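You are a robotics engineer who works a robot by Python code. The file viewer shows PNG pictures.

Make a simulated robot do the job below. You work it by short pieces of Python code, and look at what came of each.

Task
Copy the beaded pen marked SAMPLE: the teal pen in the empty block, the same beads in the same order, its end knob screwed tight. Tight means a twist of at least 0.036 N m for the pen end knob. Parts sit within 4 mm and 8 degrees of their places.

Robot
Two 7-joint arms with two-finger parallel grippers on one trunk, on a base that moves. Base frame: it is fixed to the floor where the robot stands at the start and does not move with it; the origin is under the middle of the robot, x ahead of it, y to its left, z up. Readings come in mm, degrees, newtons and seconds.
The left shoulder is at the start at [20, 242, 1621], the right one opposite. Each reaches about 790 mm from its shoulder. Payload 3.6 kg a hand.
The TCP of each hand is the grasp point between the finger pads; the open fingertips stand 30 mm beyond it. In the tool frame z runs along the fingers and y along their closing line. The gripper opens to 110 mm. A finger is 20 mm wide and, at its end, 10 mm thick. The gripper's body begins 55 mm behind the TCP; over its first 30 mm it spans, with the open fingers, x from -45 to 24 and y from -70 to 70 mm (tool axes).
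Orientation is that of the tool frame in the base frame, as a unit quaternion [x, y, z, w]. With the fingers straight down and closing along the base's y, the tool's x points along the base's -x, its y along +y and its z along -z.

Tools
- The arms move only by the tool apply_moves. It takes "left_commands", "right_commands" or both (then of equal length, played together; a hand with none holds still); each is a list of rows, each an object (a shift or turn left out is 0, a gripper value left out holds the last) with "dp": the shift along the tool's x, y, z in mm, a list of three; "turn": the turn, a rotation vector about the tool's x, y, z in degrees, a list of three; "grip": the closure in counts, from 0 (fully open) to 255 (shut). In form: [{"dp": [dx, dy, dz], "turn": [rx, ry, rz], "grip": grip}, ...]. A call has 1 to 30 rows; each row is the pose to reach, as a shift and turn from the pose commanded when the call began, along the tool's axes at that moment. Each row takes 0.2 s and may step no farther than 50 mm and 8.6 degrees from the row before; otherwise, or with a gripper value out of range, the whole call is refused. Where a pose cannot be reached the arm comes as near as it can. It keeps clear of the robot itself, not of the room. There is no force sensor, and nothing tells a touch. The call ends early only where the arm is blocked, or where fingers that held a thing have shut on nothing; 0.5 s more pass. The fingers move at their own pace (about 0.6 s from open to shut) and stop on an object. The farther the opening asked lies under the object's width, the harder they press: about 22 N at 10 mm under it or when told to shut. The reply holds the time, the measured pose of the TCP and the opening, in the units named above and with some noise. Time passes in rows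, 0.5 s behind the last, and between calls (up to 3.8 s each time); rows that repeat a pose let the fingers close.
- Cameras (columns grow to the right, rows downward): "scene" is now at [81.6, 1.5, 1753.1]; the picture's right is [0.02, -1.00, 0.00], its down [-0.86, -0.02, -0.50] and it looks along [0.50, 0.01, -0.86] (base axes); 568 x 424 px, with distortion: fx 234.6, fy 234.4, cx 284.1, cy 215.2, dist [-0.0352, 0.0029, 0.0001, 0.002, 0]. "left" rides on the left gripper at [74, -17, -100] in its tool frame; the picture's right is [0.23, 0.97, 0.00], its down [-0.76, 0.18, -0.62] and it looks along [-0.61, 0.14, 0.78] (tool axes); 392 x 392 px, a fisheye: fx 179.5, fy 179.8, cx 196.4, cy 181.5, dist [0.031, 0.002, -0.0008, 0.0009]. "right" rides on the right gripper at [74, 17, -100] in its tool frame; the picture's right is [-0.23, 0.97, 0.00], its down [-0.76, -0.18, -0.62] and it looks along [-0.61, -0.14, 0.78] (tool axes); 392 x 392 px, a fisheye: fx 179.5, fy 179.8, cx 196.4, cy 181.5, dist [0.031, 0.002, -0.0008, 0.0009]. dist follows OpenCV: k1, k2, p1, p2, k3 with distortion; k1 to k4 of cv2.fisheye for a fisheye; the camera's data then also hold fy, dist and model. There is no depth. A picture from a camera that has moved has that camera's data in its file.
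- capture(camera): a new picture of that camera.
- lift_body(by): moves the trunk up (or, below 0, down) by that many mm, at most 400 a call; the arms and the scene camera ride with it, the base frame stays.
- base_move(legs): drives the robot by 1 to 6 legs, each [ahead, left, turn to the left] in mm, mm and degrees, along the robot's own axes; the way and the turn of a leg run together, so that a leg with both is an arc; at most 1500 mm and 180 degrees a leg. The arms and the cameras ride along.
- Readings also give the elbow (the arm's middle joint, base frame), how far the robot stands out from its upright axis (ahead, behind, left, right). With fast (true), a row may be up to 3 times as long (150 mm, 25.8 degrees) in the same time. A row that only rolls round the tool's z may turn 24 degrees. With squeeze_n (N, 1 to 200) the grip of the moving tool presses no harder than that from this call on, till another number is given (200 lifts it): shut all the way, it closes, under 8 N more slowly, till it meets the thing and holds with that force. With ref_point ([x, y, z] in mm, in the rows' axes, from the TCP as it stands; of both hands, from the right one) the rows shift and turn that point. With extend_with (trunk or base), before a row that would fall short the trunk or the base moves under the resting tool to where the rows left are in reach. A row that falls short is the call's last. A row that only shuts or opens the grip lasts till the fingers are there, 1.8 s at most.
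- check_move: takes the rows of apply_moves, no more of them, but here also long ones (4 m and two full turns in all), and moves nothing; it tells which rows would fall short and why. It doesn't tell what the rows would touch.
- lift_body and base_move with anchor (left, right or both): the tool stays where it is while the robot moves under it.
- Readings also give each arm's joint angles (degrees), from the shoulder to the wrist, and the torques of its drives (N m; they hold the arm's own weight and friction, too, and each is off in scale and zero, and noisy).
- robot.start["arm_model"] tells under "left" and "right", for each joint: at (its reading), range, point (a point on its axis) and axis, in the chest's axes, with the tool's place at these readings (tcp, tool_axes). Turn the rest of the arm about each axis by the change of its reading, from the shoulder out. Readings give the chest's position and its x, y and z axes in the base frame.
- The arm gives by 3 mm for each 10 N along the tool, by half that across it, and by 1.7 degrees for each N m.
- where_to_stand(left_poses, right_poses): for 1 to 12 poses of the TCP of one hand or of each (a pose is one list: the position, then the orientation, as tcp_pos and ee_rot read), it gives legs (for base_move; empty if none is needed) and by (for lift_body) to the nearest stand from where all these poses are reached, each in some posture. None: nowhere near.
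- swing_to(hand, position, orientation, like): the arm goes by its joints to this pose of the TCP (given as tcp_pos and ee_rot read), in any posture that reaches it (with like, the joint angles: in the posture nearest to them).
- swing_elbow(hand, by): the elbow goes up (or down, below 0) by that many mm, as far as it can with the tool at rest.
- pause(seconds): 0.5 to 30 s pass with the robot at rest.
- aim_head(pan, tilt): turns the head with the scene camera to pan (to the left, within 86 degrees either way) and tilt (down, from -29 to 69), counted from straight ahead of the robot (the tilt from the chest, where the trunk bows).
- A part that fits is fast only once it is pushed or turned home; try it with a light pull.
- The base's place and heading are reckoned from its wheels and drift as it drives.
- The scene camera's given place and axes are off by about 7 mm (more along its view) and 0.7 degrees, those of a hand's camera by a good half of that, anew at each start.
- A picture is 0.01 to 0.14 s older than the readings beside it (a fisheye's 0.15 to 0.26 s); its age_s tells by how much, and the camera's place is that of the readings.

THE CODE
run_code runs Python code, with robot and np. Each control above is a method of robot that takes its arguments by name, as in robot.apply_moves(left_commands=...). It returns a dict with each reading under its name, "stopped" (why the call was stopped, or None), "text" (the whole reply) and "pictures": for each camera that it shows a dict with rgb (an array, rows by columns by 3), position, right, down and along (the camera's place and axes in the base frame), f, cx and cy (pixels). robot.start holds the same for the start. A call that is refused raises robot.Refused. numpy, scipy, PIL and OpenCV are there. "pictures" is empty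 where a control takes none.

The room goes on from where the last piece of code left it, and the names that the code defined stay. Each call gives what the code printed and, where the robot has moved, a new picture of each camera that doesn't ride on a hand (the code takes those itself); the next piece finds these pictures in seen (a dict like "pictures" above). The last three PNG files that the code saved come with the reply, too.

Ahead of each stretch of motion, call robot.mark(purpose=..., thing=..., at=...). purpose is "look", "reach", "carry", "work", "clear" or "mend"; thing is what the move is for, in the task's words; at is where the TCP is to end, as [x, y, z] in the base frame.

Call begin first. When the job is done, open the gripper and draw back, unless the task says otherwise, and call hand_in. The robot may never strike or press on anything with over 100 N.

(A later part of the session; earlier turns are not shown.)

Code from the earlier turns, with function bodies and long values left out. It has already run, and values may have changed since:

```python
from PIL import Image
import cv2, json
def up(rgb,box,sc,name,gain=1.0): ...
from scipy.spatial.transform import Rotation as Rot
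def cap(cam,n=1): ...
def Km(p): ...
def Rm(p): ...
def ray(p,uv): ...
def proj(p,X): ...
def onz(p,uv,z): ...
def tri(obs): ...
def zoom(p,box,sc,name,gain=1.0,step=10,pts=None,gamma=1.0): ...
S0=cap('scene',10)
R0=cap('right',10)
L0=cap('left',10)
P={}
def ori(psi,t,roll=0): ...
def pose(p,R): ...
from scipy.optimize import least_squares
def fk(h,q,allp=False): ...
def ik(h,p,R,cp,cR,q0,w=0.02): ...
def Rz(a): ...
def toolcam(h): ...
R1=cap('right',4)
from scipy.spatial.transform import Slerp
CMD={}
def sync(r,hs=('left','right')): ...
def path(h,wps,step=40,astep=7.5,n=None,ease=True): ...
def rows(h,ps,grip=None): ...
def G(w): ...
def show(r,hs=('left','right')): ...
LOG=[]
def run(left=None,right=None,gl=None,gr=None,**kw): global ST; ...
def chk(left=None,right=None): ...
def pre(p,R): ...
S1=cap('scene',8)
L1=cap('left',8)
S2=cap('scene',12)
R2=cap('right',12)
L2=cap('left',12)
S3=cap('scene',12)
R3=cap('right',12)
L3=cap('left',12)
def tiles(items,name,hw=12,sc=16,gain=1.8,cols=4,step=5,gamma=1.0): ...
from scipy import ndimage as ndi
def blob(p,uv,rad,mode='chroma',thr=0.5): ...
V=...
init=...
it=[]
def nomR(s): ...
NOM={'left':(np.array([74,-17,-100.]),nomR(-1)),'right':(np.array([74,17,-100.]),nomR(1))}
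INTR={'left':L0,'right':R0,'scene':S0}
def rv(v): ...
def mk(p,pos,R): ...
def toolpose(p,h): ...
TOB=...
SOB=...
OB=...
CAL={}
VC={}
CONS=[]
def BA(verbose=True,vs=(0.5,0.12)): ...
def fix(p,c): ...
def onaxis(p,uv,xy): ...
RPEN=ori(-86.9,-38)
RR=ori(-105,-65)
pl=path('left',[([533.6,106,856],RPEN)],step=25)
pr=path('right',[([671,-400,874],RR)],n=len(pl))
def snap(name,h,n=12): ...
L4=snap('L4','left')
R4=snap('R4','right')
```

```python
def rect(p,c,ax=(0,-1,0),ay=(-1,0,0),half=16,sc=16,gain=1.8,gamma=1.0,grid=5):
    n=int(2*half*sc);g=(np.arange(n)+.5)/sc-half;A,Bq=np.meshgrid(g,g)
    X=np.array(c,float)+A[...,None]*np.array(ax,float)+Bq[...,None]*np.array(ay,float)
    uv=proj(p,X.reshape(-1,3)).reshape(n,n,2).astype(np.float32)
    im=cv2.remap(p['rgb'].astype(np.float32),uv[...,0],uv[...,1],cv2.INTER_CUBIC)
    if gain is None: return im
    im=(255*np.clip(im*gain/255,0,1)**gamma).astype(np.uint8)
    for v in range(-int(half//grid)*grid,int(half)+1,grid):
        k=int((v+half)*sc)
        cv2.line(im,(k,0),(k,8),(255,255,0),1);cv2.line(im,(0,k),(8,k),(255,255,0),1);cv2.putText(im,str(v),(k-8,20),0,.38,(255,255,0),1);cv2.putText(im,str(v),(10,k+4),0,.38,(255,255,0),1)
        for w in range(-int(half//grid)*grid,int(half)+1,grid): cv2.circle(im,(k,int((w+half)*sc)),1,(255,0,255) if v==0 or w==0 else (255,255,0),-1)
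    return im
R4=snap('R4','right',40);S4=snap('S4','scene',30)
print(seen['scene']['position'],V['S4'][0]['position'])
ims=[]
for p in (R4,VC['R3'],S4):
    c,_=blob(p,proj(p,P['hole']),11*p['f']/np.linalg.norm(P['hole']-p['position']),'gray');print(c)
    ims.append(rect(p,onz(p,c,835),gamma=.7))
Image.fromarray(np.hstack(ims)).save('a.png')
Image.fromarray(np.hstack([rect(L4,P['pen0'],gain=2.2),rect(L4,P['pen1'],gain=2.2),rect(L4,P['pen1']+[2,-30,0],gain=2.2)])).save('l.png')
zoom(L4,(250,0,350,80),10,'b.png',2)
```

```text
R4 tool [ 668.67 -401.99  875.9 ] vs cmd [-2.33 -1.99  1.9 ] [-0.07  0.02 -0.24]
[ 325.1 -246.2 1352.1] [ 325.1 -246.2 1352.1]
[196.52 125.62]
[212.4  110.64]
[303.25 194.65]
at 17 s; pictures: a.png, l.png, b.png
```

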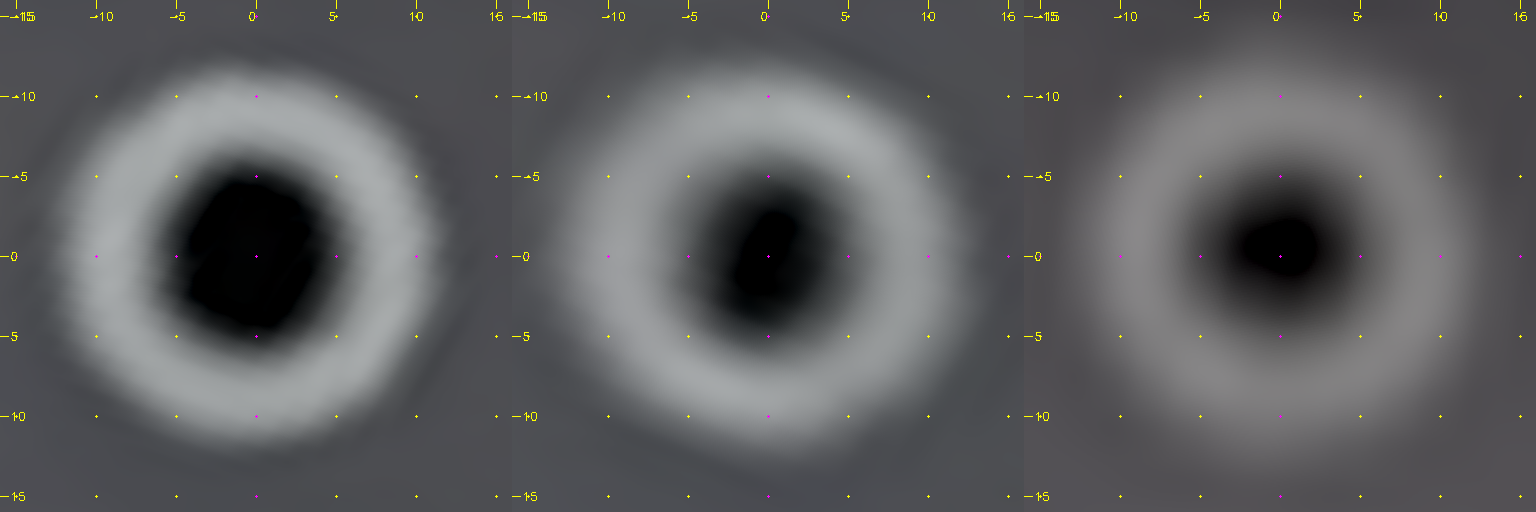

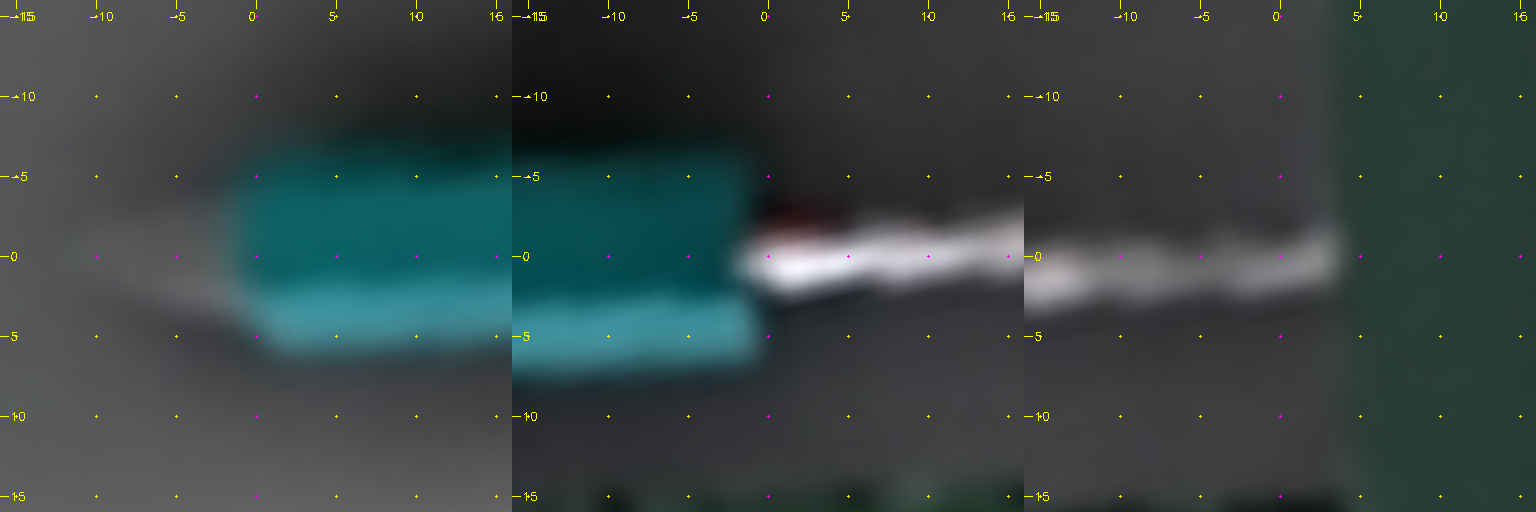

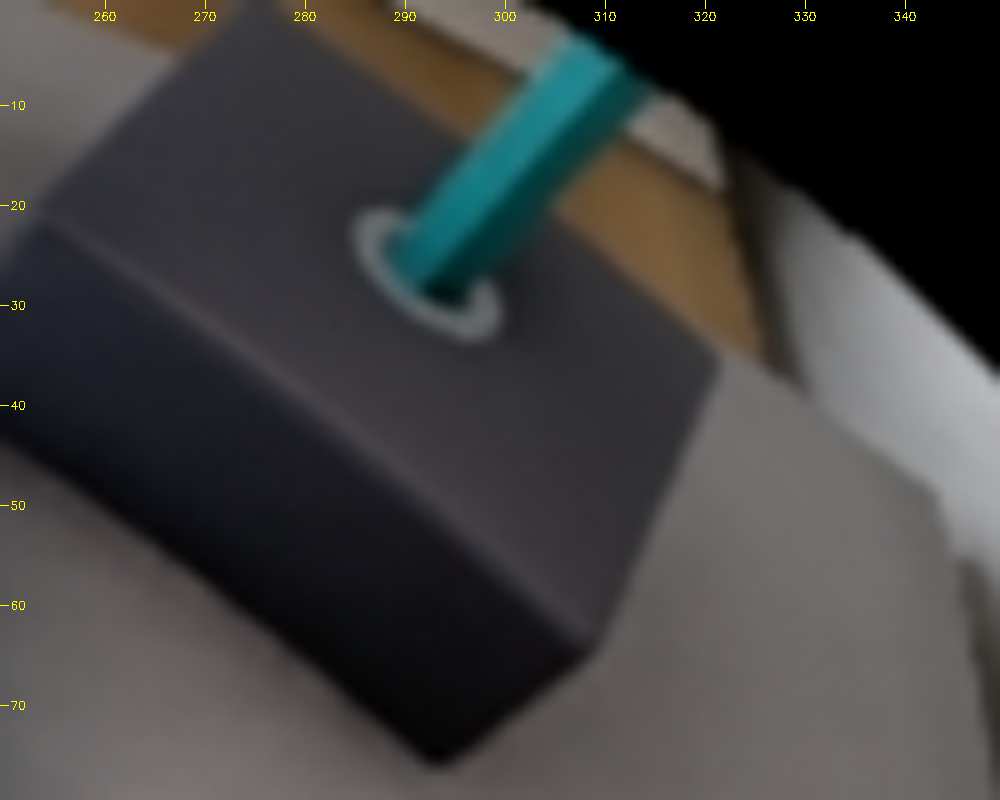

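```python
def outline(p,z=835):
    c,_=blob(p,proj(p,P['hole']),11*p['f']/np.linalg.norm(P['hole']-p['position']),'gray');C=onz(p,c,z)
    an=np.radians(np.arange(0,360,5));rr=np.arange(0,15,.05);ri=[];ro=[]
    for a in an:
        uv=proj(p,C+np.c_[rr*np.cos(a),rr*np.sin(a),0*rr]);g=ndi.map_coordinates(p['rgb'].mean(2),[uv[:,1],uv[:,0]],order=3)
        k=np.argmax(g);ri.append(rr[np.argmax(g>(g[k]+g[0])/2)]);ro.append(rr[k+np.argmax(g[k:]<(g[k]+g[-1])/2)])
    for nm,x in(('in',np.array(ri)),('out',np.array(ro))):
        print(nm,x.mean().round(2),[(m,round(2*abs((x*np.exp(1j*m*an)).mean()),2),round(np.degrees(np.angle((x*np.exp(1j*m*an)).mean()))/m,1)) for m in(1,2,3,4,5,6,7,8)])
    return c
c=outline(R4);outline(VC['R3']);outline(S4)
print([onz(R4,uv,835) for uv in[(157,118.3),(216.5,95.3),(245.8,139),(174,166.3)]])
print([onz(L4,uv,835) for uv in[(253.5,20.7),(308.7,65),(322,36)]])
def addb(v,ks,s=.3):
    p=VC[v]
    for k in ks:
        D=np.linalg.norm(P[k]-p['position']);uv=proj(p,P[k]);c,rr=blob(p,uv,(11 if k=='hole' else 7.8)*p['f']/D,'gray' if k=='hole' else 'chroma');c,rr=blob(p,c,(11 if k=='hole' else 7.8)*p['f']/D,'gray' if k=='hole' else 'chroma');print(v,k,c,c-uv,round(2*rr*D/p['f'],1));OB.append((v,k,c,s))
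addb('R4',['hole','blue','red','purple','green']);addb('L4',['pink','yellow']);addb('S4',['hole','blue','red','purple','green'])
OB+=[('L4','pen0',proj(L4,P['pen0']+[.1,1.0,0]),.5),('L4','pen1',proj(L4,P['pen1']+[0,1.1,0]),.4),('R4','white',np.array([178.6,94.6]),.5)]
CONS=[lambda p:[(p['pen0'][2]-p['pen1'][2])/.2,(p['rod'][2]-p['pen1'][2])/.2,(p['pen1'][2]+1.2-p['blue'][2])/.6,(p['pink'][2]-p['blue'][2])/.6,(p['yellow'][2]-p['blue'][2])/.6,(p['green'][2]-p['blue'][2])/.6,(p['white'][2]-p['blue'][2])/.6,(p['red'][2]-p['blue'][2])/.6,(p['purple'][2]-p['blue'][2])/.6]]
BA(vs=(.9,.15))
```

```text
in 6.28 [(1, np.float64(0.26), np.float64(98.0)), (2, np.float64(0.11), np.float64(-1.2)), (3, np.float64(0.08), np.float64(-2.0)), (4, np.float64(0.07), np.float64(28.8)), (5, np.float64(0.02), np.float64(23.2)), (6, np.float64(0.01), np.float64(9.2)), (7, np.float64(0.05), np.float64(20.7)), (8, np.float64(0.01), np.float64(19.5))]
out 11.21 [(1, np.float64(0.43), np.float64(88.6)), (2, np.float64(0.06), np.float64(-89.0)), (3, np.float64(0.04), np.float64(-50.1)), (4, np.float64(0.02), np.float64(-42.7)), (5, np.float64(0.04), np.float64(-19.1)), (6, np.float64(0.04), np.float64(2.8)), (7, np.float64(0.1), np.float64(12.0)), (8, np.float64(0.04), np.float64(20.5))]
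in 5.6 [(1, np.float64(0.09), np.float64(-179.3)), (2, np.float64(0.37), np.float64(-18.8)), (3, np.float64(0.05), np.float64(-5.6)), (4, np.float64(0.1), np.float64(-29.9)), (5, np.float64(0.06), np.float64(32.5)), (6, np.float64(0.02), np.float64(-2.3)), (7, np.float64(0.02), np.float64(10.1)), (8, np.float64(0.02), np.float64(16.8))]
out 11.63 [(1, np.float64(0.26), np.float64(78.1)), (2, np.float64(0.46), np.float64(73.8)), (3, np.float64(0.0), np.float64(55.5)), (4, np.float64(0.04), np.float64(25.6)), (5, np.float64(0.09), np.float64(29.3)), (6, np.float64(0.07), np.float64(10.0)), (7, np.float64(0.05), np.float64(-14.5)), (8, np.float64(0.02), np.float64(7.3))]
in 5.07 [(1, np.float64(0.43), np.float64(-2.8)), (2, np.float64(0.21), np.float64(85.9)), (3, np.float64(0.13), np.float64(-22.3)), (4, np.float64(0.09), np.float64(-14.8)), (5, np.float64(0.02), np.float64(10.6)), (6, np.float64(0.03), np.float64(23.4)), (7, np.float64(0.02), np.float64(1.0)), (8, np.float64(0.01), np.float64(19.0))]
out 11.75 [(1, np.float64(0.22), np.float64(-23.4)), (2, np.float64(0.05), np.float64(48.2)), (3, np.float64(0.02), np.float64(-54.8)), (4, np.float64(0.05), np.float64(-43.5)), (5, np.float64(0.1), np.float64(28.7)), (6, np.float64(0.02), np.float64(6.2)), (7, np.float64(0.09), np.float64(17.8)), (8, np.float64(0.05), np.float64(0.3))]
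[array([ 651.22, -277.56,  835.  ]), array([ 734.28, -280.9 ,  835.  ]), array([ 730.03, -363.28,  835.  ]), array([ 650.9 , -358.99,  835.  ])]
[array([560.13, 289.9 , 835.  ]), array([634.56, 259.58, 835.  ]), array([663.85, 336.  , 835.  ])]
R4 hole [196.52 125.61] [-0.66 -0.72] 19.2
R4 blue [116.27 120.6 ] [-0.28 -0.57] 15.4
R4 red [150.15  97.94] [-0.36 -0.48] 15.0
R4 purple [201.72  75.68] [-0.44 -0.17] 16.7
R4 green [142.48  57.2 ] [-0.15 -0.18] 14.9
L4 pink [292.49 102.6 ] [-0.84 -0.87] 17.2
L4 yellow [332.14 114.42] [-0.84 -1.02] 18.5
S4 hole [303.25 194.65] [-0.19  0.09] 21.6
S4 blue [257.51 242.01] [-0.31  0.32] 16.1
S4 red [251.14 217.69] [-0.1   0.34] 16.0
S4 purple [249.76 186.29] [-0.22  0.04] 16.4
S4 green [168.84 217.56] [-0.4  0.3] 17.4
L0 [-0.59 -0.02 -0.07 -0.09  0.16 -0.07] {}
L3 [-0.17  0.62  0.13  0.08  0.03  0.07] {}
L4 [-0.08 -0.4   0.39 -0.   -0.03 -0.07] {}
R0 [ 0.3   0.51 -0.1   0.03 -0.04  0.02] {}
R1 [ 0.21 -0.12  0.13  0.01 -0.06 -0.06] {}
R2 [ 0.23 -0.4  -0.23 -0.03  0.03 -0.09] {}
R3 [-0.25  0.2   0.02 -0.05  0.04  0.09] {}
R4 [ 0.06 -0.49 -0.06 -0.04 -0.01  0.01] {}
S0 [ 0.   -0.04 -0.06 -0.03  0.01  0.02] {}
S2 [-0.18  0.09  0.12 -0.    0.01  0.02] {}
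S3 [ 0.24  0.05 -0.13  0.01 -0.03 -0.04] {}
S4 [ 0.19  0.02 -0.12  0.   -0.01 -0.01] {}
left 1 55.1 [0.37 0.56]
left 1 -17.75 [0.95 0.27]
left -1 17.75 [-0.61  0.12]
right 1 -22 [ 0.76 -0.36]
right -1 -22 [ 0.93 -0.25]
cost 36.55483612031964 
 [[-5.28 -3.61 21.56  0.17  0.24  0.02]
 [ 0.02  2.97  8.09 -0.02 -0.33  0.34]
 [-0.11  2.08  0.69 -0.07  0.11 -0.1 ]] 
 sd [0.28 0.45 0.5  0.14 0.11 0.08 0.27 0.44 0.51 0.11 0.1  0.08] [  0.34   1.3   -0.2    9.54  29.73  22.6  -62.75  24.68  44.97]
blue [ 578.07 -195.99  806.66] [0.75 0.91 0.88]
deskpen [ 722.33 -140.16  964.91] [1.27 1.31 1.23]
green [663.82  35.51 806.65] [0.93 1.12 1.01]
hole [ 691.24 -319.5   834.56] [0.76 0.94 0.98]
knob [620.44  21.21 806.38] [1.32 1.37 1.63]
pen0 [530.22 171.6  805.49] [0.8  1.03 0.98]
pen1 [533.63 107.38 805.49] [0.74 0.87 0.96]
pink [633.05 217.   806.69] [1.01 1.18 1.03]
pinw [606.99 -89.57 855.83] [1.02 1.14 1.17]
purple [ 749.95 -176.64  806.78] [0.93 0.96 0.94]
red [ 648.27 -180.08  806.6 ] [0.79 0.92 0.92]
rod [536.85  35.44 805.49] [1.04 1.35 0.98]
shole [612.52 314.2  836.07] [1.44 1.65 1.69]
white [ 695.51 -207.    806.91] [0.96 1.08 0.99]
yellow [704.04 231.16 806.85] [1.16 1.18 0.98]
at 17 s; pictures: none, as the robot has not moved
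```

```python
robot.mark(purpose='reach',thing='teal pen',at=[533.5,109,830.4])
pl=path('left',[([533.5,109,830.4],RPEN)],step=9)
r=run(pl+pl[-1:],gl=[None]*len(pl)+[255])
L5=snap('L5','left')
zoom(L5,(150,70,250,220),8,'l.png',2,pts=proj(L5,[P[k] for k in('pen0','pen1')]))
```

```text
t 18.3 stopped None ["left joints allow a turn about the tool's z of: [200.0, -130.0]"] chest [230.9, -238.5, 1220.2]
  left [534.7, 111.3, 830.7] err [1.2 2.3 0.3] [-0.   0.1  0.1] w 11.3 q [83.8, 53.5, -125.4, 118.3, 92.2, -114.8, 34.9] tq [11.54, 1.41, 3.34, 2.51, 0.0, -0.49, 0.01] el [489.7, 215.9, 1155.9]
L5 tool [534.72 110.33 831.63] vs cmd [1.22 1.33 1.23] [-0.02  0.04 -0.01]
at 18 s; pictures: scene, l.png
```

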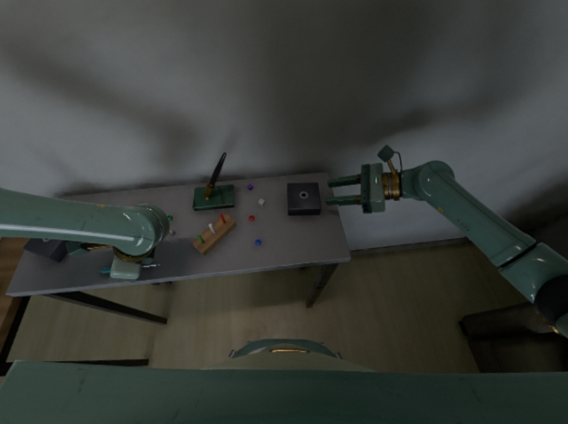

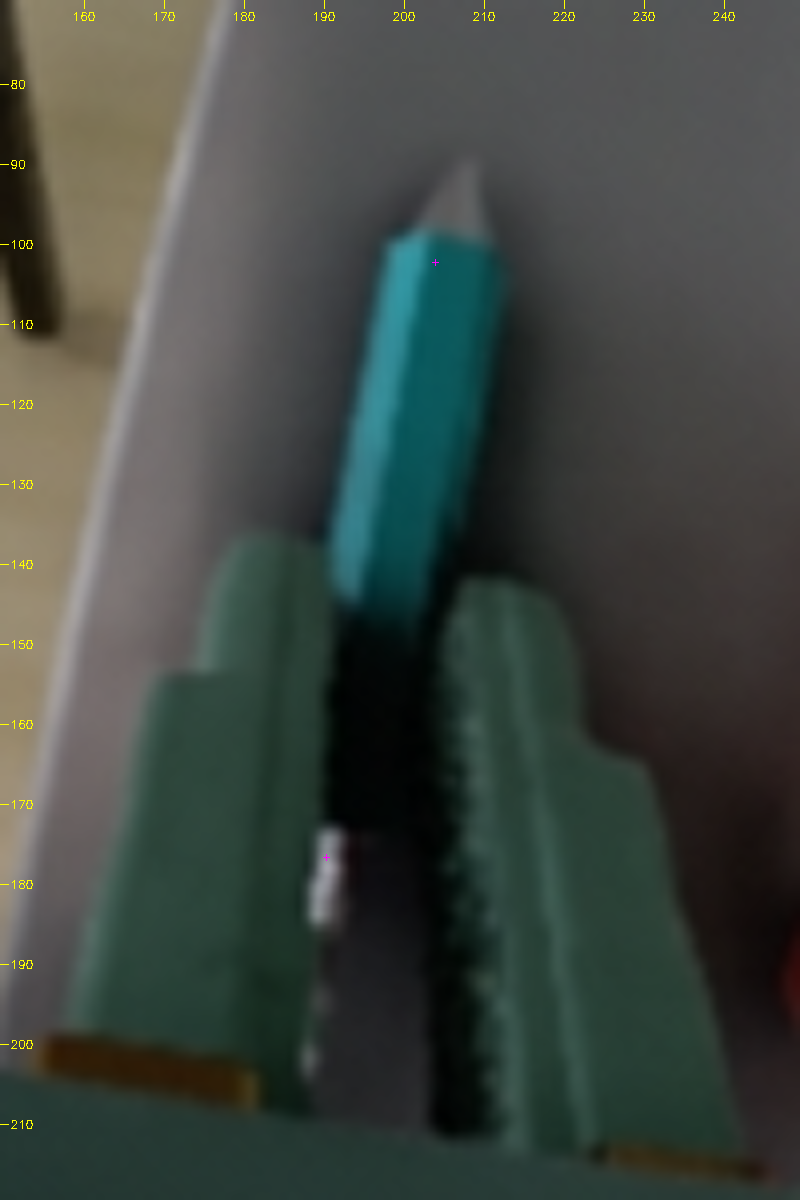

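```python
RINS=ori(-20,52)
pen0_t=RPEN.T@(P['pen0']+[0,1,0]-np.array([533.5,109,830.9]));pen0_t[1]=0;pax_t=RPEN.T@np.array([-np.cos(np.radians(86.9)),np.sin(np.radians(86.9)),0]);print(pen0_t,pax_t,RINS@pax_t)
hov=np.array([P['hole'][0],P['hole'][1],853])-RINS@pen0_t-[.7,1,0];print(hov)
sl=Slerp([0,1],Rot.from_matrix([RPEN,RINS]))
pl=path('left',[([533.5,107,865],RPEN),([540,60,935],sl(.12).as_matrix()),([570,-100,965],sl(.5).as_matrix()),([620,-260,955],sl(.88).as_matrix()),(hov+[-6,3,16],RINS),(hov,RINS)],step=35,astep=7)
print(len(pl));chk(pl)
```

```text
[34.54  0.   59.23] [0.79 0.   0.62] [ 0.  0. -1.]
[ 666.67 -311.81  916.68]
19
every row is in reach
at 18 s; pictures: scene
```

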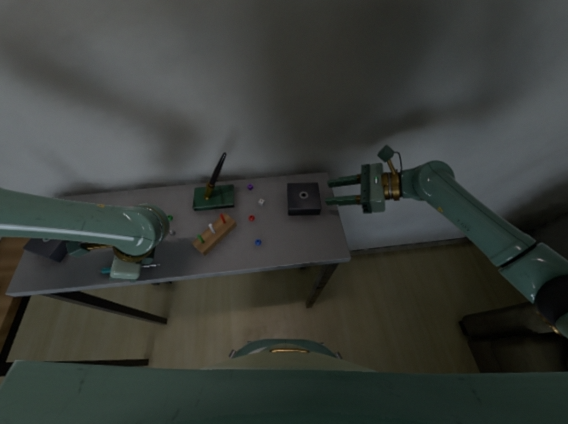

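```python
robot.mark(purpose='carry',thing='teal pen',at=[667,-312,877])
r=run(pl)
L6=snap('L6','left');R6=snap('R6','right')
H=P['hole'];ax=[H+[0,0,z] for z in(0,18,50,82,120,154)]
zoom(L6,(120,50,280,230),6,'l.png',2,pts=proj(L6,ax))
zoom(R6,(100,0,260,160),7,'r.png',2,pts=proj(R6,ax))
```

```text
t 22.9 stopped None ["left joints allow a turn about the tool's z of: [330.0, -120.0]"] chest [231.1, -238.7, 1219.7]
  left [667.4, -311.2, 916.0] err [ 0.7  0.6 -0.7] [0.2 0.2 0.2] w 11.3 q [76.0, 13.3, -103.5, 106.1, 39.8, -93.0, 122.1] tq [14.45, -0.49, 5.54, 3.03, -0.74, -0.38, 0.01] el [561.6, 17.1, 1101.2]
L6 tool [ 668.17 -311.45  917.12] vs cmd [1.5  0.36 0.44] [0.19 0.2  0.23]
R6 tool [ 668.78 -402.3   875.89] vs cmd [-2.22 -2.3   1.89] [-0.07  0.02 -0.25]
at 23 s; pictures: scene, l.png, r.png
```

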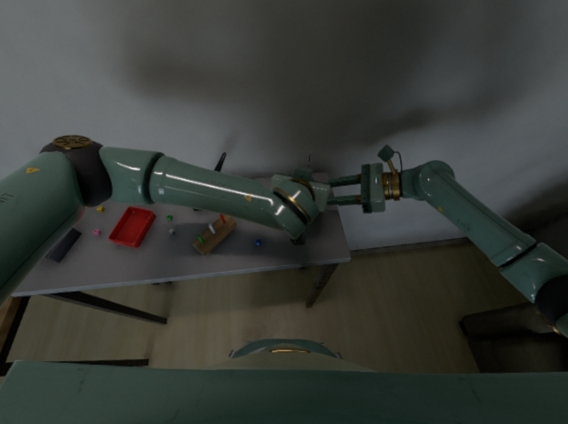

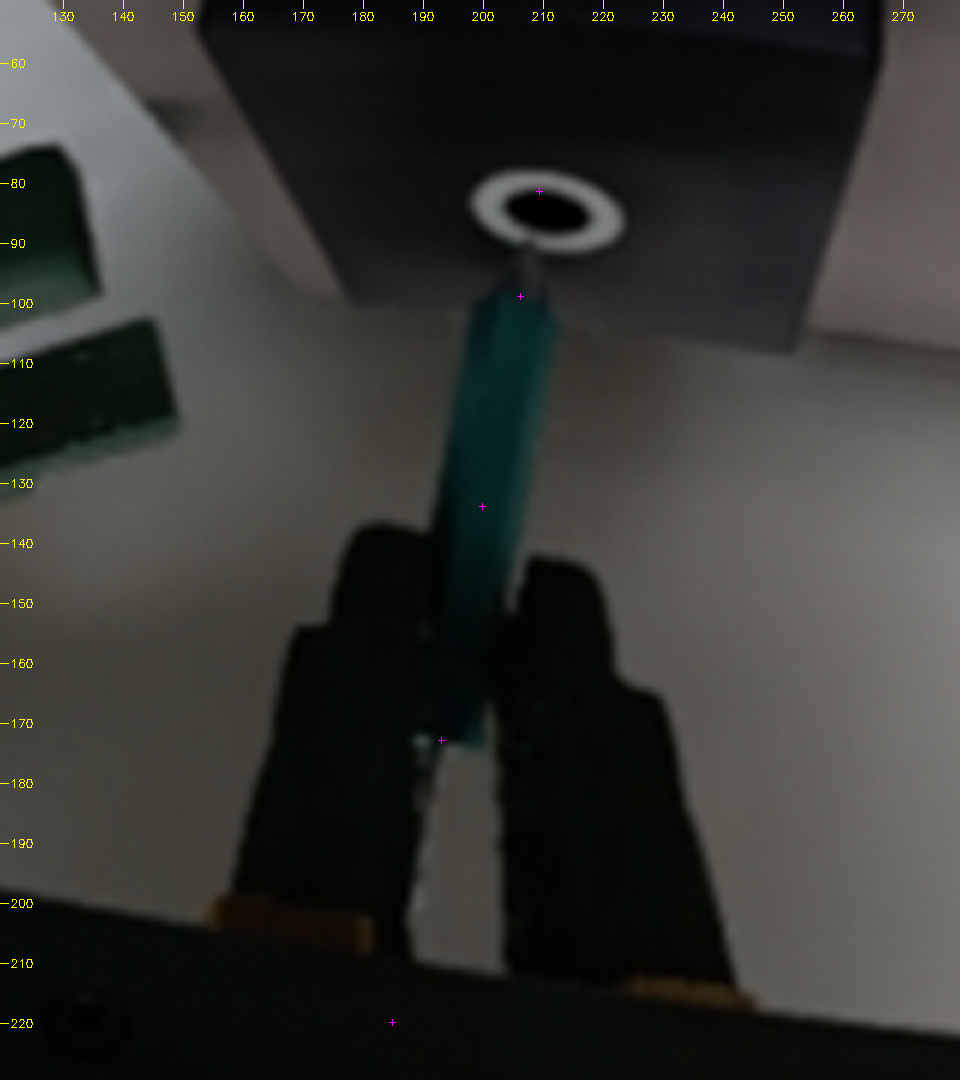

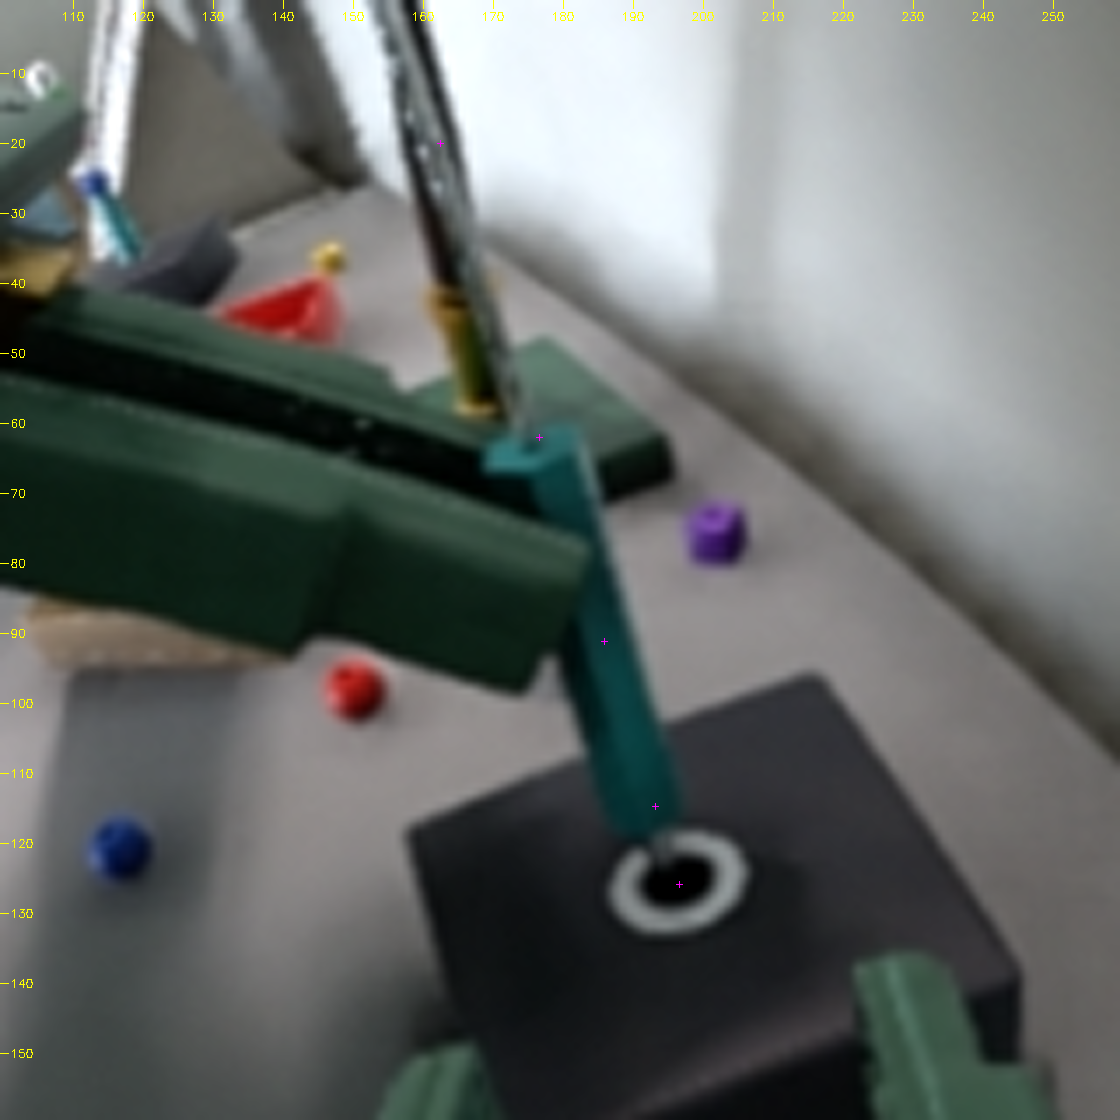

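```python
def side(p,C):
    d=np.array(C,float)-p['position'];d[2]=0;d/=np.linalg.norm(d);return np.array([d[1],-d[0],0])
def ringc(p,uv,z=835):
    C=onz(p,uv,z)
    for _ in range(3):
        im=rect(p,C,(1,0,0),(0,1,0),half=16,sc=6,gain=None).mean(2);g=(np.arange(im.shape[0])+.5)/6-16;A,B_=np.meshgrid(g,g);d=np.hypot(A,B_)
        m=ndi.binary_fill_holes((im>(np.median(im[(d>13.5)&(d<16)])+np.percentile(im[(d>7)&(d<10)],60))/2)|(d<8.5));m&=d<14
        C=C+[A[m].mean(),B_[m].mean(),0]
    return proj(p,C)
cL=ringc(L6,(210.7,84.8));cR=ringc(R4,(196.5,125.6));cR6=ringc(R6,(196.5,125.6));print(cL,cR,cR6)
print(tri([(L6,cL),(R6,cR6)]))
def shift_to(p,uv,X):
    d=ray(p,uv);v=np.array(X)-p['position'];return mk(p,p['position']+(v-d*(v@d)),Rm(p))
H=tri([(L6,cL),(R6,cR6)])[0]
l6=shift_to(L6,cL,H);r6=shift_to(R6,cR6,H)
print(side(l6,H),side(r6,H))
Image.fromarray(np.hstack([rect(p,H+[0,0,42],side(p,H),(0,0,-1),half=50,sc=12,gain=g,gamma=.6)[:,300:900] for p,g in((l6,3),(r6,2))])).save('a.png')
```

```text
[210.83  85.06] [196.43 125.37] [196.54 125.5 ]
(array([ 692.05, -318.86,  836.38]), [array([-0.9, -1.4]), array([ 0.2, -1.3])])
[-0.22 -0.98  0.  ] [ 0.99 -0.15  0.  ]
at 23 s; pictures: a.png
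```

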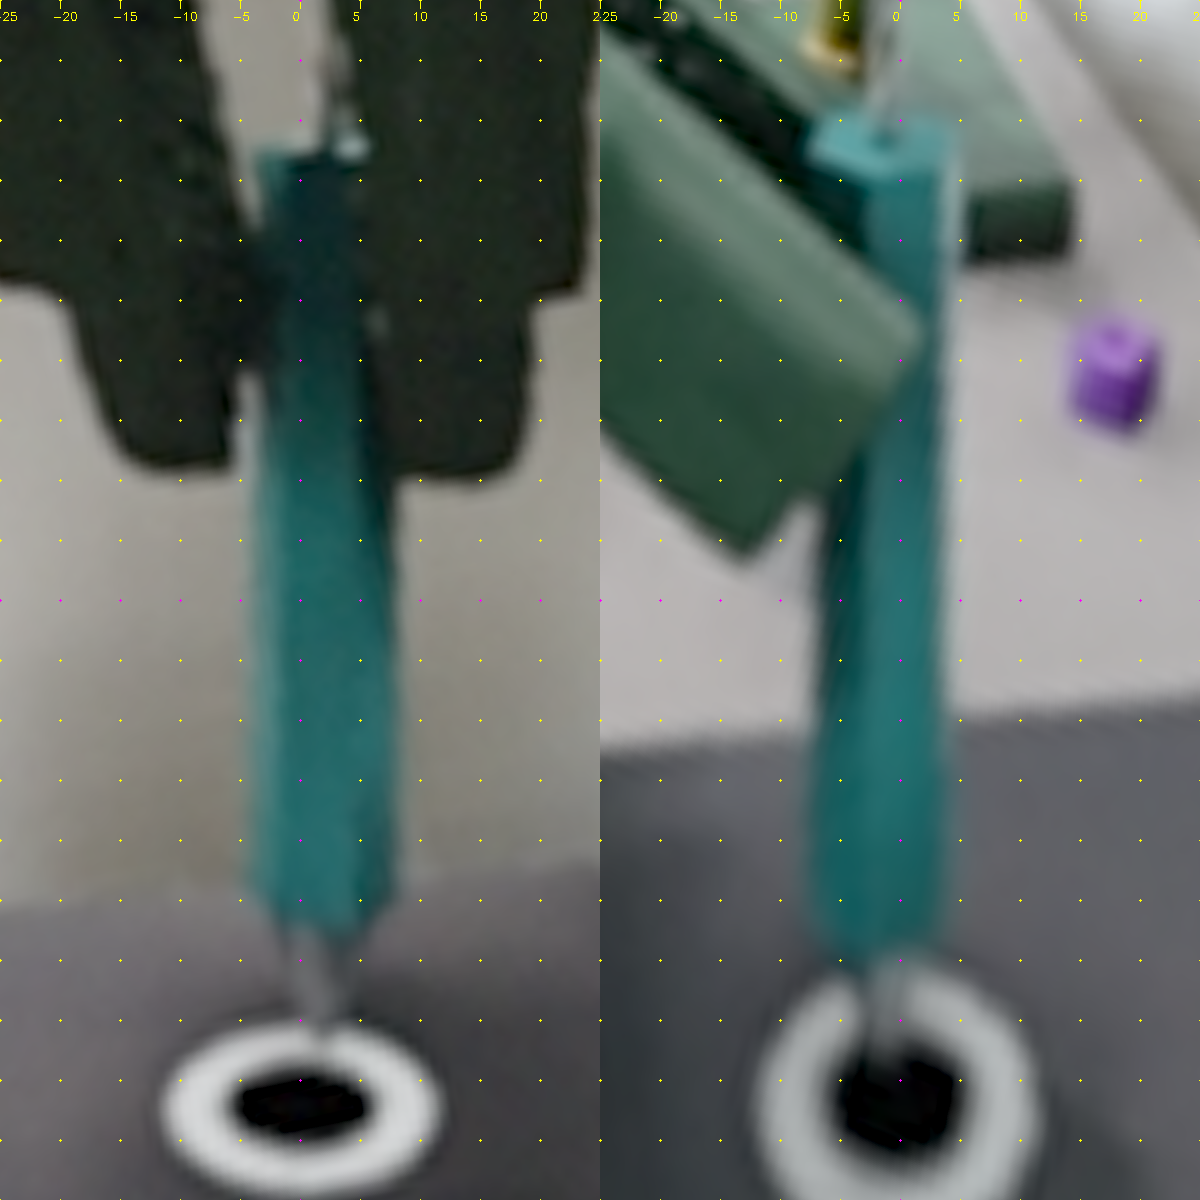

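```python
def rel(h,d,rot=(0,0,0),about=(0,0,0)):
    p,R=CMD[h];a=np.array(about,float);R2_=rv(rot)@R;return (p+R@a-R2_@a+np.array(d,float),R2_)
pl=[rel('left',[1.9,1.5,-5],(-.7,0,0),pen0_t),rel('left',[1.9,1.5,-11],(-.7,0,0),pen0_t),rel('left',[1.9,1.5,-14],(-.7,0,0),pen0_t)]
r=run(pl)
L7=snap('L7','left');R7=snap('R7','right')
def two(ps,C,half=50,sc=12,w=600,name='a.png',gains=(3,2),gamma=.6):
    n=int(2*half*sc)
    Image.fromarray(np.hstack([rect(p,C,side(p,C),(0,0,-1),half=half,sc=sc,gain=g,gamma=gamma)[:,max(0,n//2-w//2):n//2+w//2] for p,g in zip(ps,gains)])).save(name)
two([shift_to(L7,proj(mk(L7,L7['position']+l6['position']-L6['position'],Rm(L7)),H),H),shift_to(R7,cR6,H)],H+[0,0,10],half=25,sc=20,w=700)
```

```text
t 23.9 stopped None ["left joints allow a turn about the tool's z of: [330.0, -120.0]"] chest [231.1, -238.8, 1219.7]
  left [669.4, -309.3, 901.3] err [ 0.8  0.2 -1.3] [ 0.1 -0.   0.2] w 11.3 q [74.4, 13.9, -104.6, 104.8, 36.2, -90.4, 122.4] tq [14.16, -1.32, 5.37, 3.04, -0.67, -0.43, 0.03] el [559.2, 19.9, 1094.9]
L7 tool [ 670.37 -309.15  903.19] vs cmd [1.8  0.38 0.62] [ 0.16 -0.04  0.2 ]
R7 tool [ 668.67 -402.19  875.9 ] vs cmd [-2.33 -2.19  1.9 ] [-0.06  0.02 -0.24]
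at 24 s; pictures: scene, a.png
```

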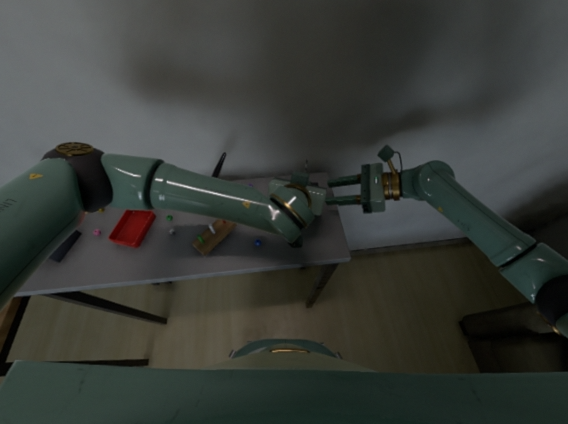

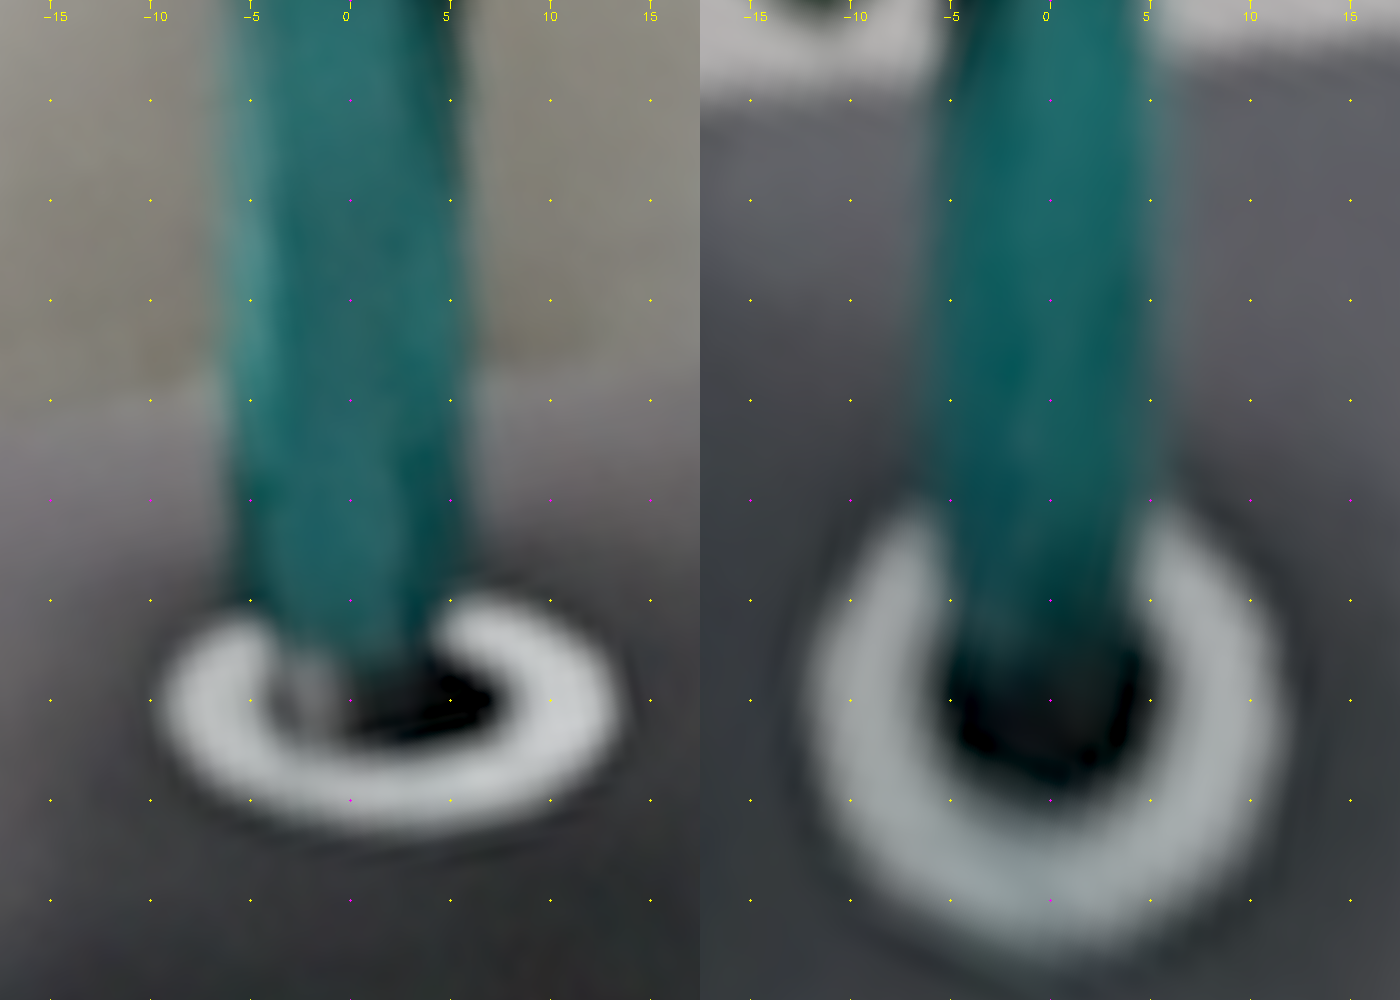

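```python
l7=mk(L7,L7['position']+l6['position']-L6['position'],Rm(L7))
a=rect(l6,H,half=60,sc=6,gain=3,gamma=.6,grid=10);b=rect(l7,H,half=60,sc=6,gain=3,gamma=.6,grid=10)
Image.fromarray(np.hstack([a,b])).save('a.png')
zoom(L6,(0,0,392,260),4,'l.png',2.5,step=20,gamma=.7);zoom(L7,(0,0,392,260),4,'r.png',2.5,step=20,gamma=.7)
for rr_,c_ in LOG[-4:]:
    cp=np.array(rr_['chest position']);cR_=np.array(rr_['chest axes']).T
    for h in('left','right'):
        a,b=fk(h,rr_[h+'_joint angles']);print(h,cp+cR_@a-c_[h][0],np.array(rr_[h+'_tcp_pos'])-c_[h][0])
```

```text
left [-0.75  1.63 -0.34] [0.9 1.  0.8]
right [-2.22  0.73 -0.23] [-1.1  0.  -0.3]
left [0.01 2.22 0.06] [1.2 2.3 0.3]
right [-2.2   0.83 -0.23] [-1.1 -0.1 -0.3]
left [0.06 0.41 0.05] [ 0.73  0.61 -0.68]
right [-1.75  1.06  0.26] [-1.  -0.3 -0.4]
left [-0.65  1.94 -1.47] [ 0.83  0.23 -1.27]
right [-1.72  0.99  0.31] [-1.  -0.2 -0.4]
at 24 s; pictures: a.png, l.png, r.png
```

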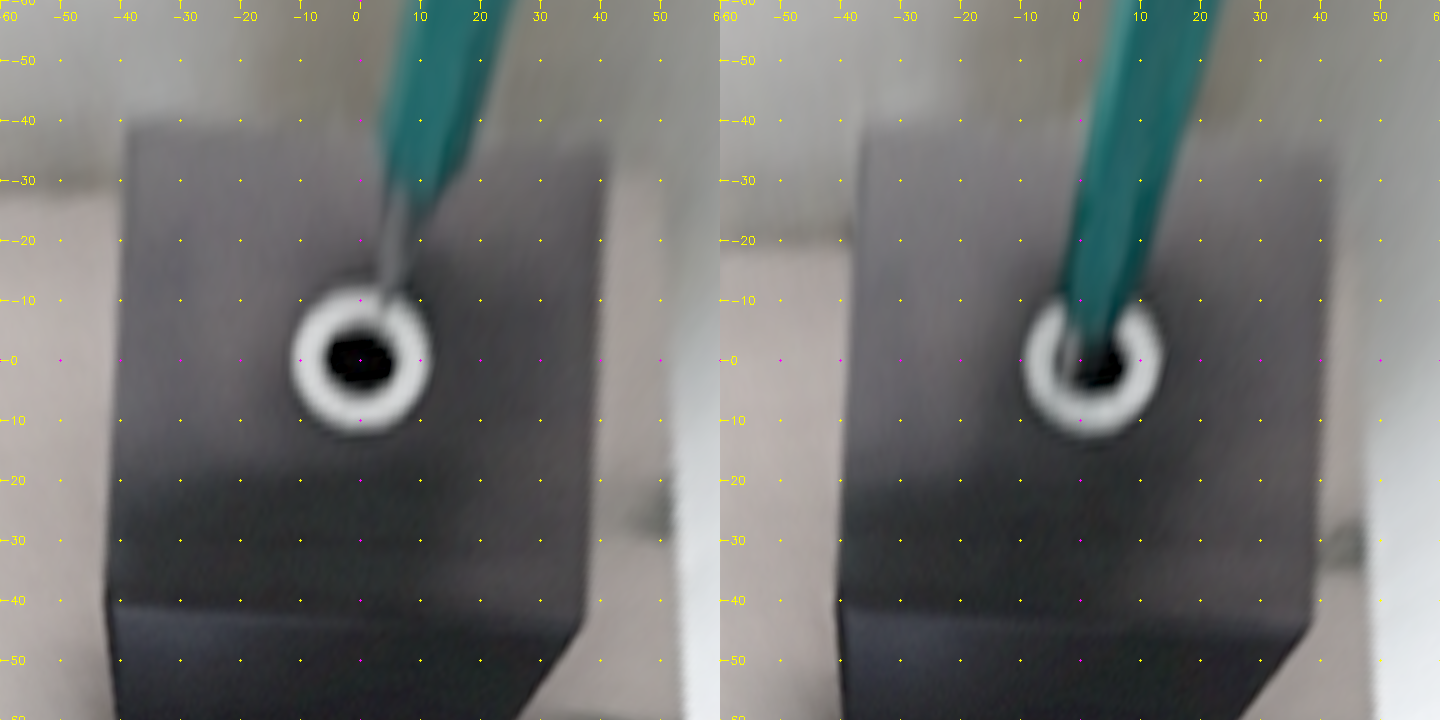

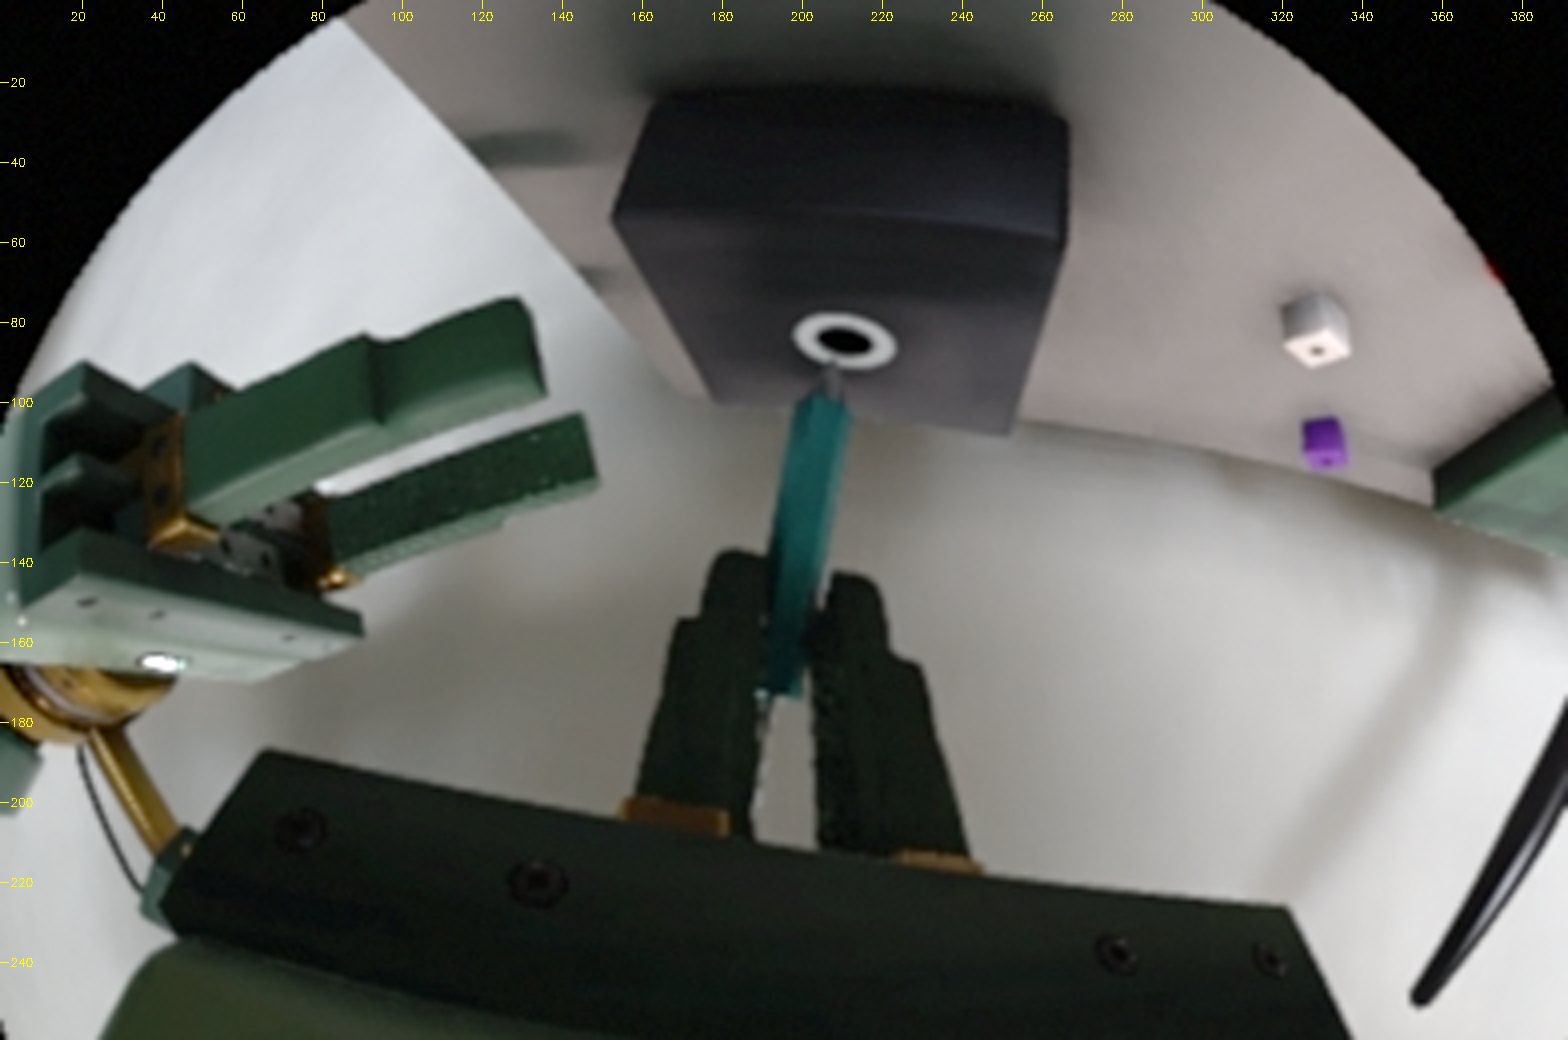

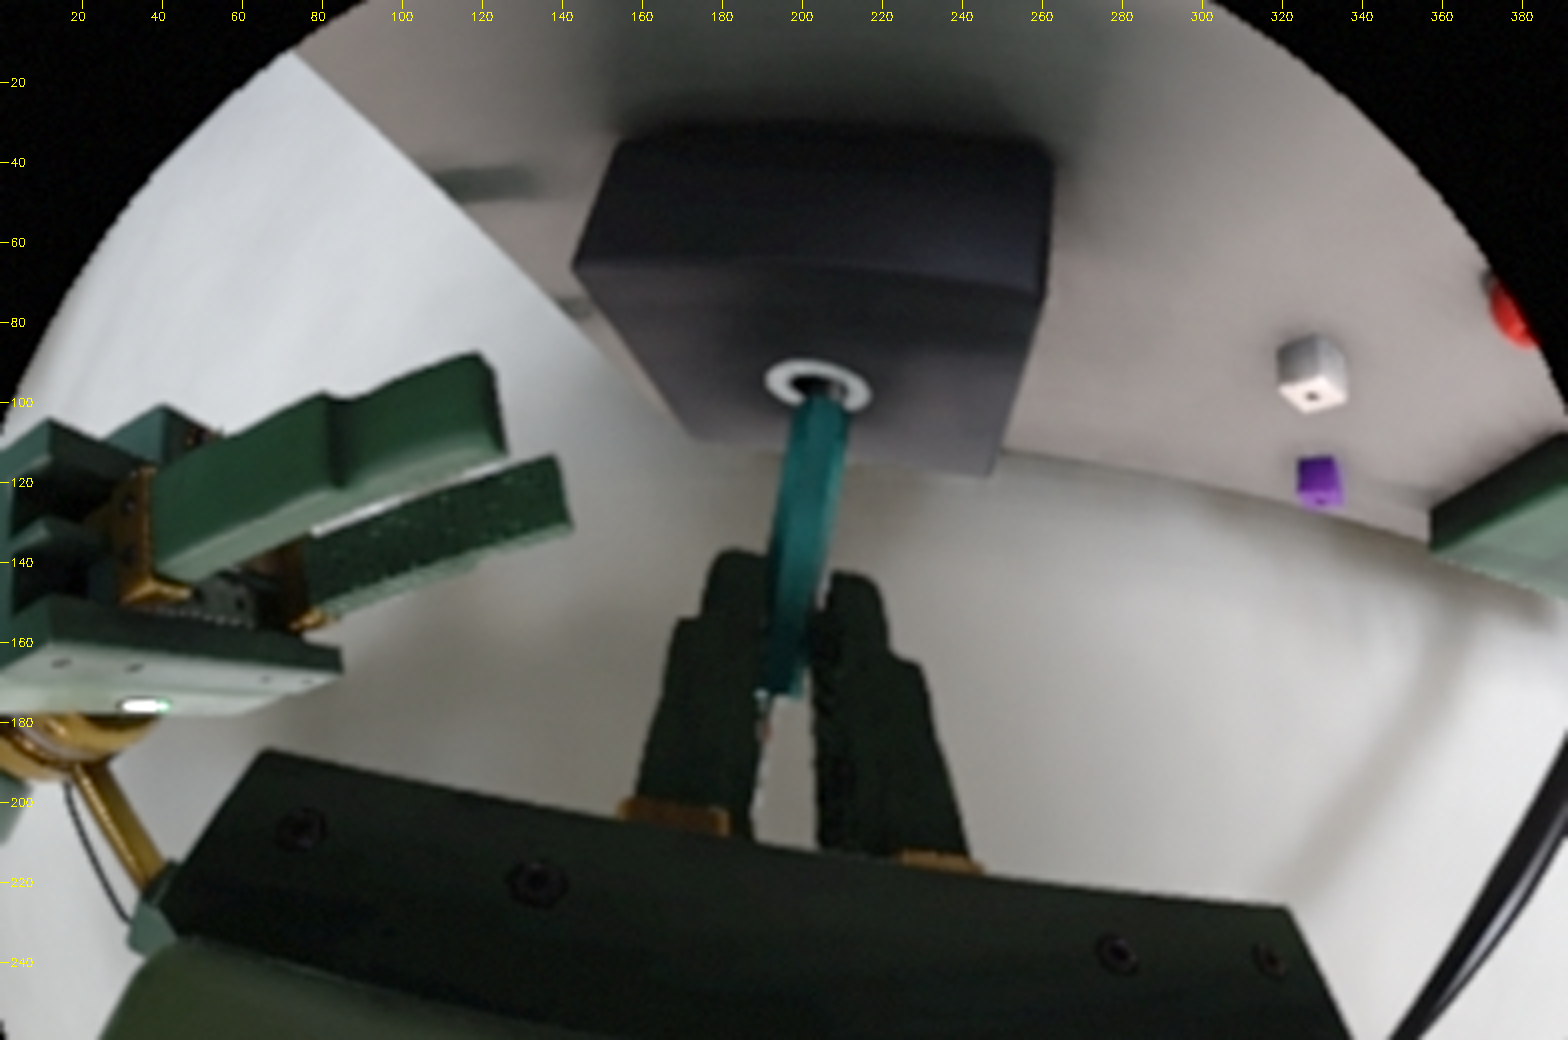

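```python
def fkerr(h='left',k=-1):
    rr_,c_=LOG[k];cp=np.array(rr_['chest position']);cR_=np.array(rr_['chest axes']).T
    a,b=fk(h,rr_[h+'_joint angles']);print('fk-cmd',h,cp+cR_@a-c_[h][0],Rot.from_matrix(cR_@b@c_[h][1].T).as_rotvec(degrees=True))
r=run([rel('left',[-.1,-1.9,-2])]);fkerr(k=-3);fkerr(k=-2);fkerr()
L8=snap('L8','left');R8=snap('R8','right')
two([mk(L8,L8['position']+l6['position']-L6['position'],Rm(L8)),shift_to(R8,cR6,H)],H+[0,0,10],half=25,sc=20,w=700)
```

```text
t 24.4 stopped None ["left joints allow a turn about the tool's z of: [330.0, -120.0]"] chest [231.1, -238.9, 1219.7]
  left [668.5, -310.3, 900.1] err [ 0.   1.1 -0.5] [0.2 0.1 0.3] w 11.3 q [74.2, 13.5, -104.6, 104.2, 36.1, -90.2, 122.3] tq [14.12, -1.16, 5.36, 3.15, -0.84, -0.39, 0.06] el [557.9, 20.8, 1095.6]
fk-cmd left [0.06 0.41 0.05] [0.19 0.1  0.14]
fk-cmd left [-0.65  1.94 -1.47] [0.13 0.   0.2 ]
fk-cmd left [-0.34  1.78 -1.32] [0.17 0.07 0.21]
L8 tool [ 669.26 -311.27  900.9 ] vs cmd [0.79 0.17 0.33] [0.17 0.09 0.2 ]
R8 tool [ 668.67 -402.27  875.81] vs cmd [-2.33 -2.27  1.81] [-0.06  0.02 -0.25]
at 24 s; pictures: scene, a.png
```

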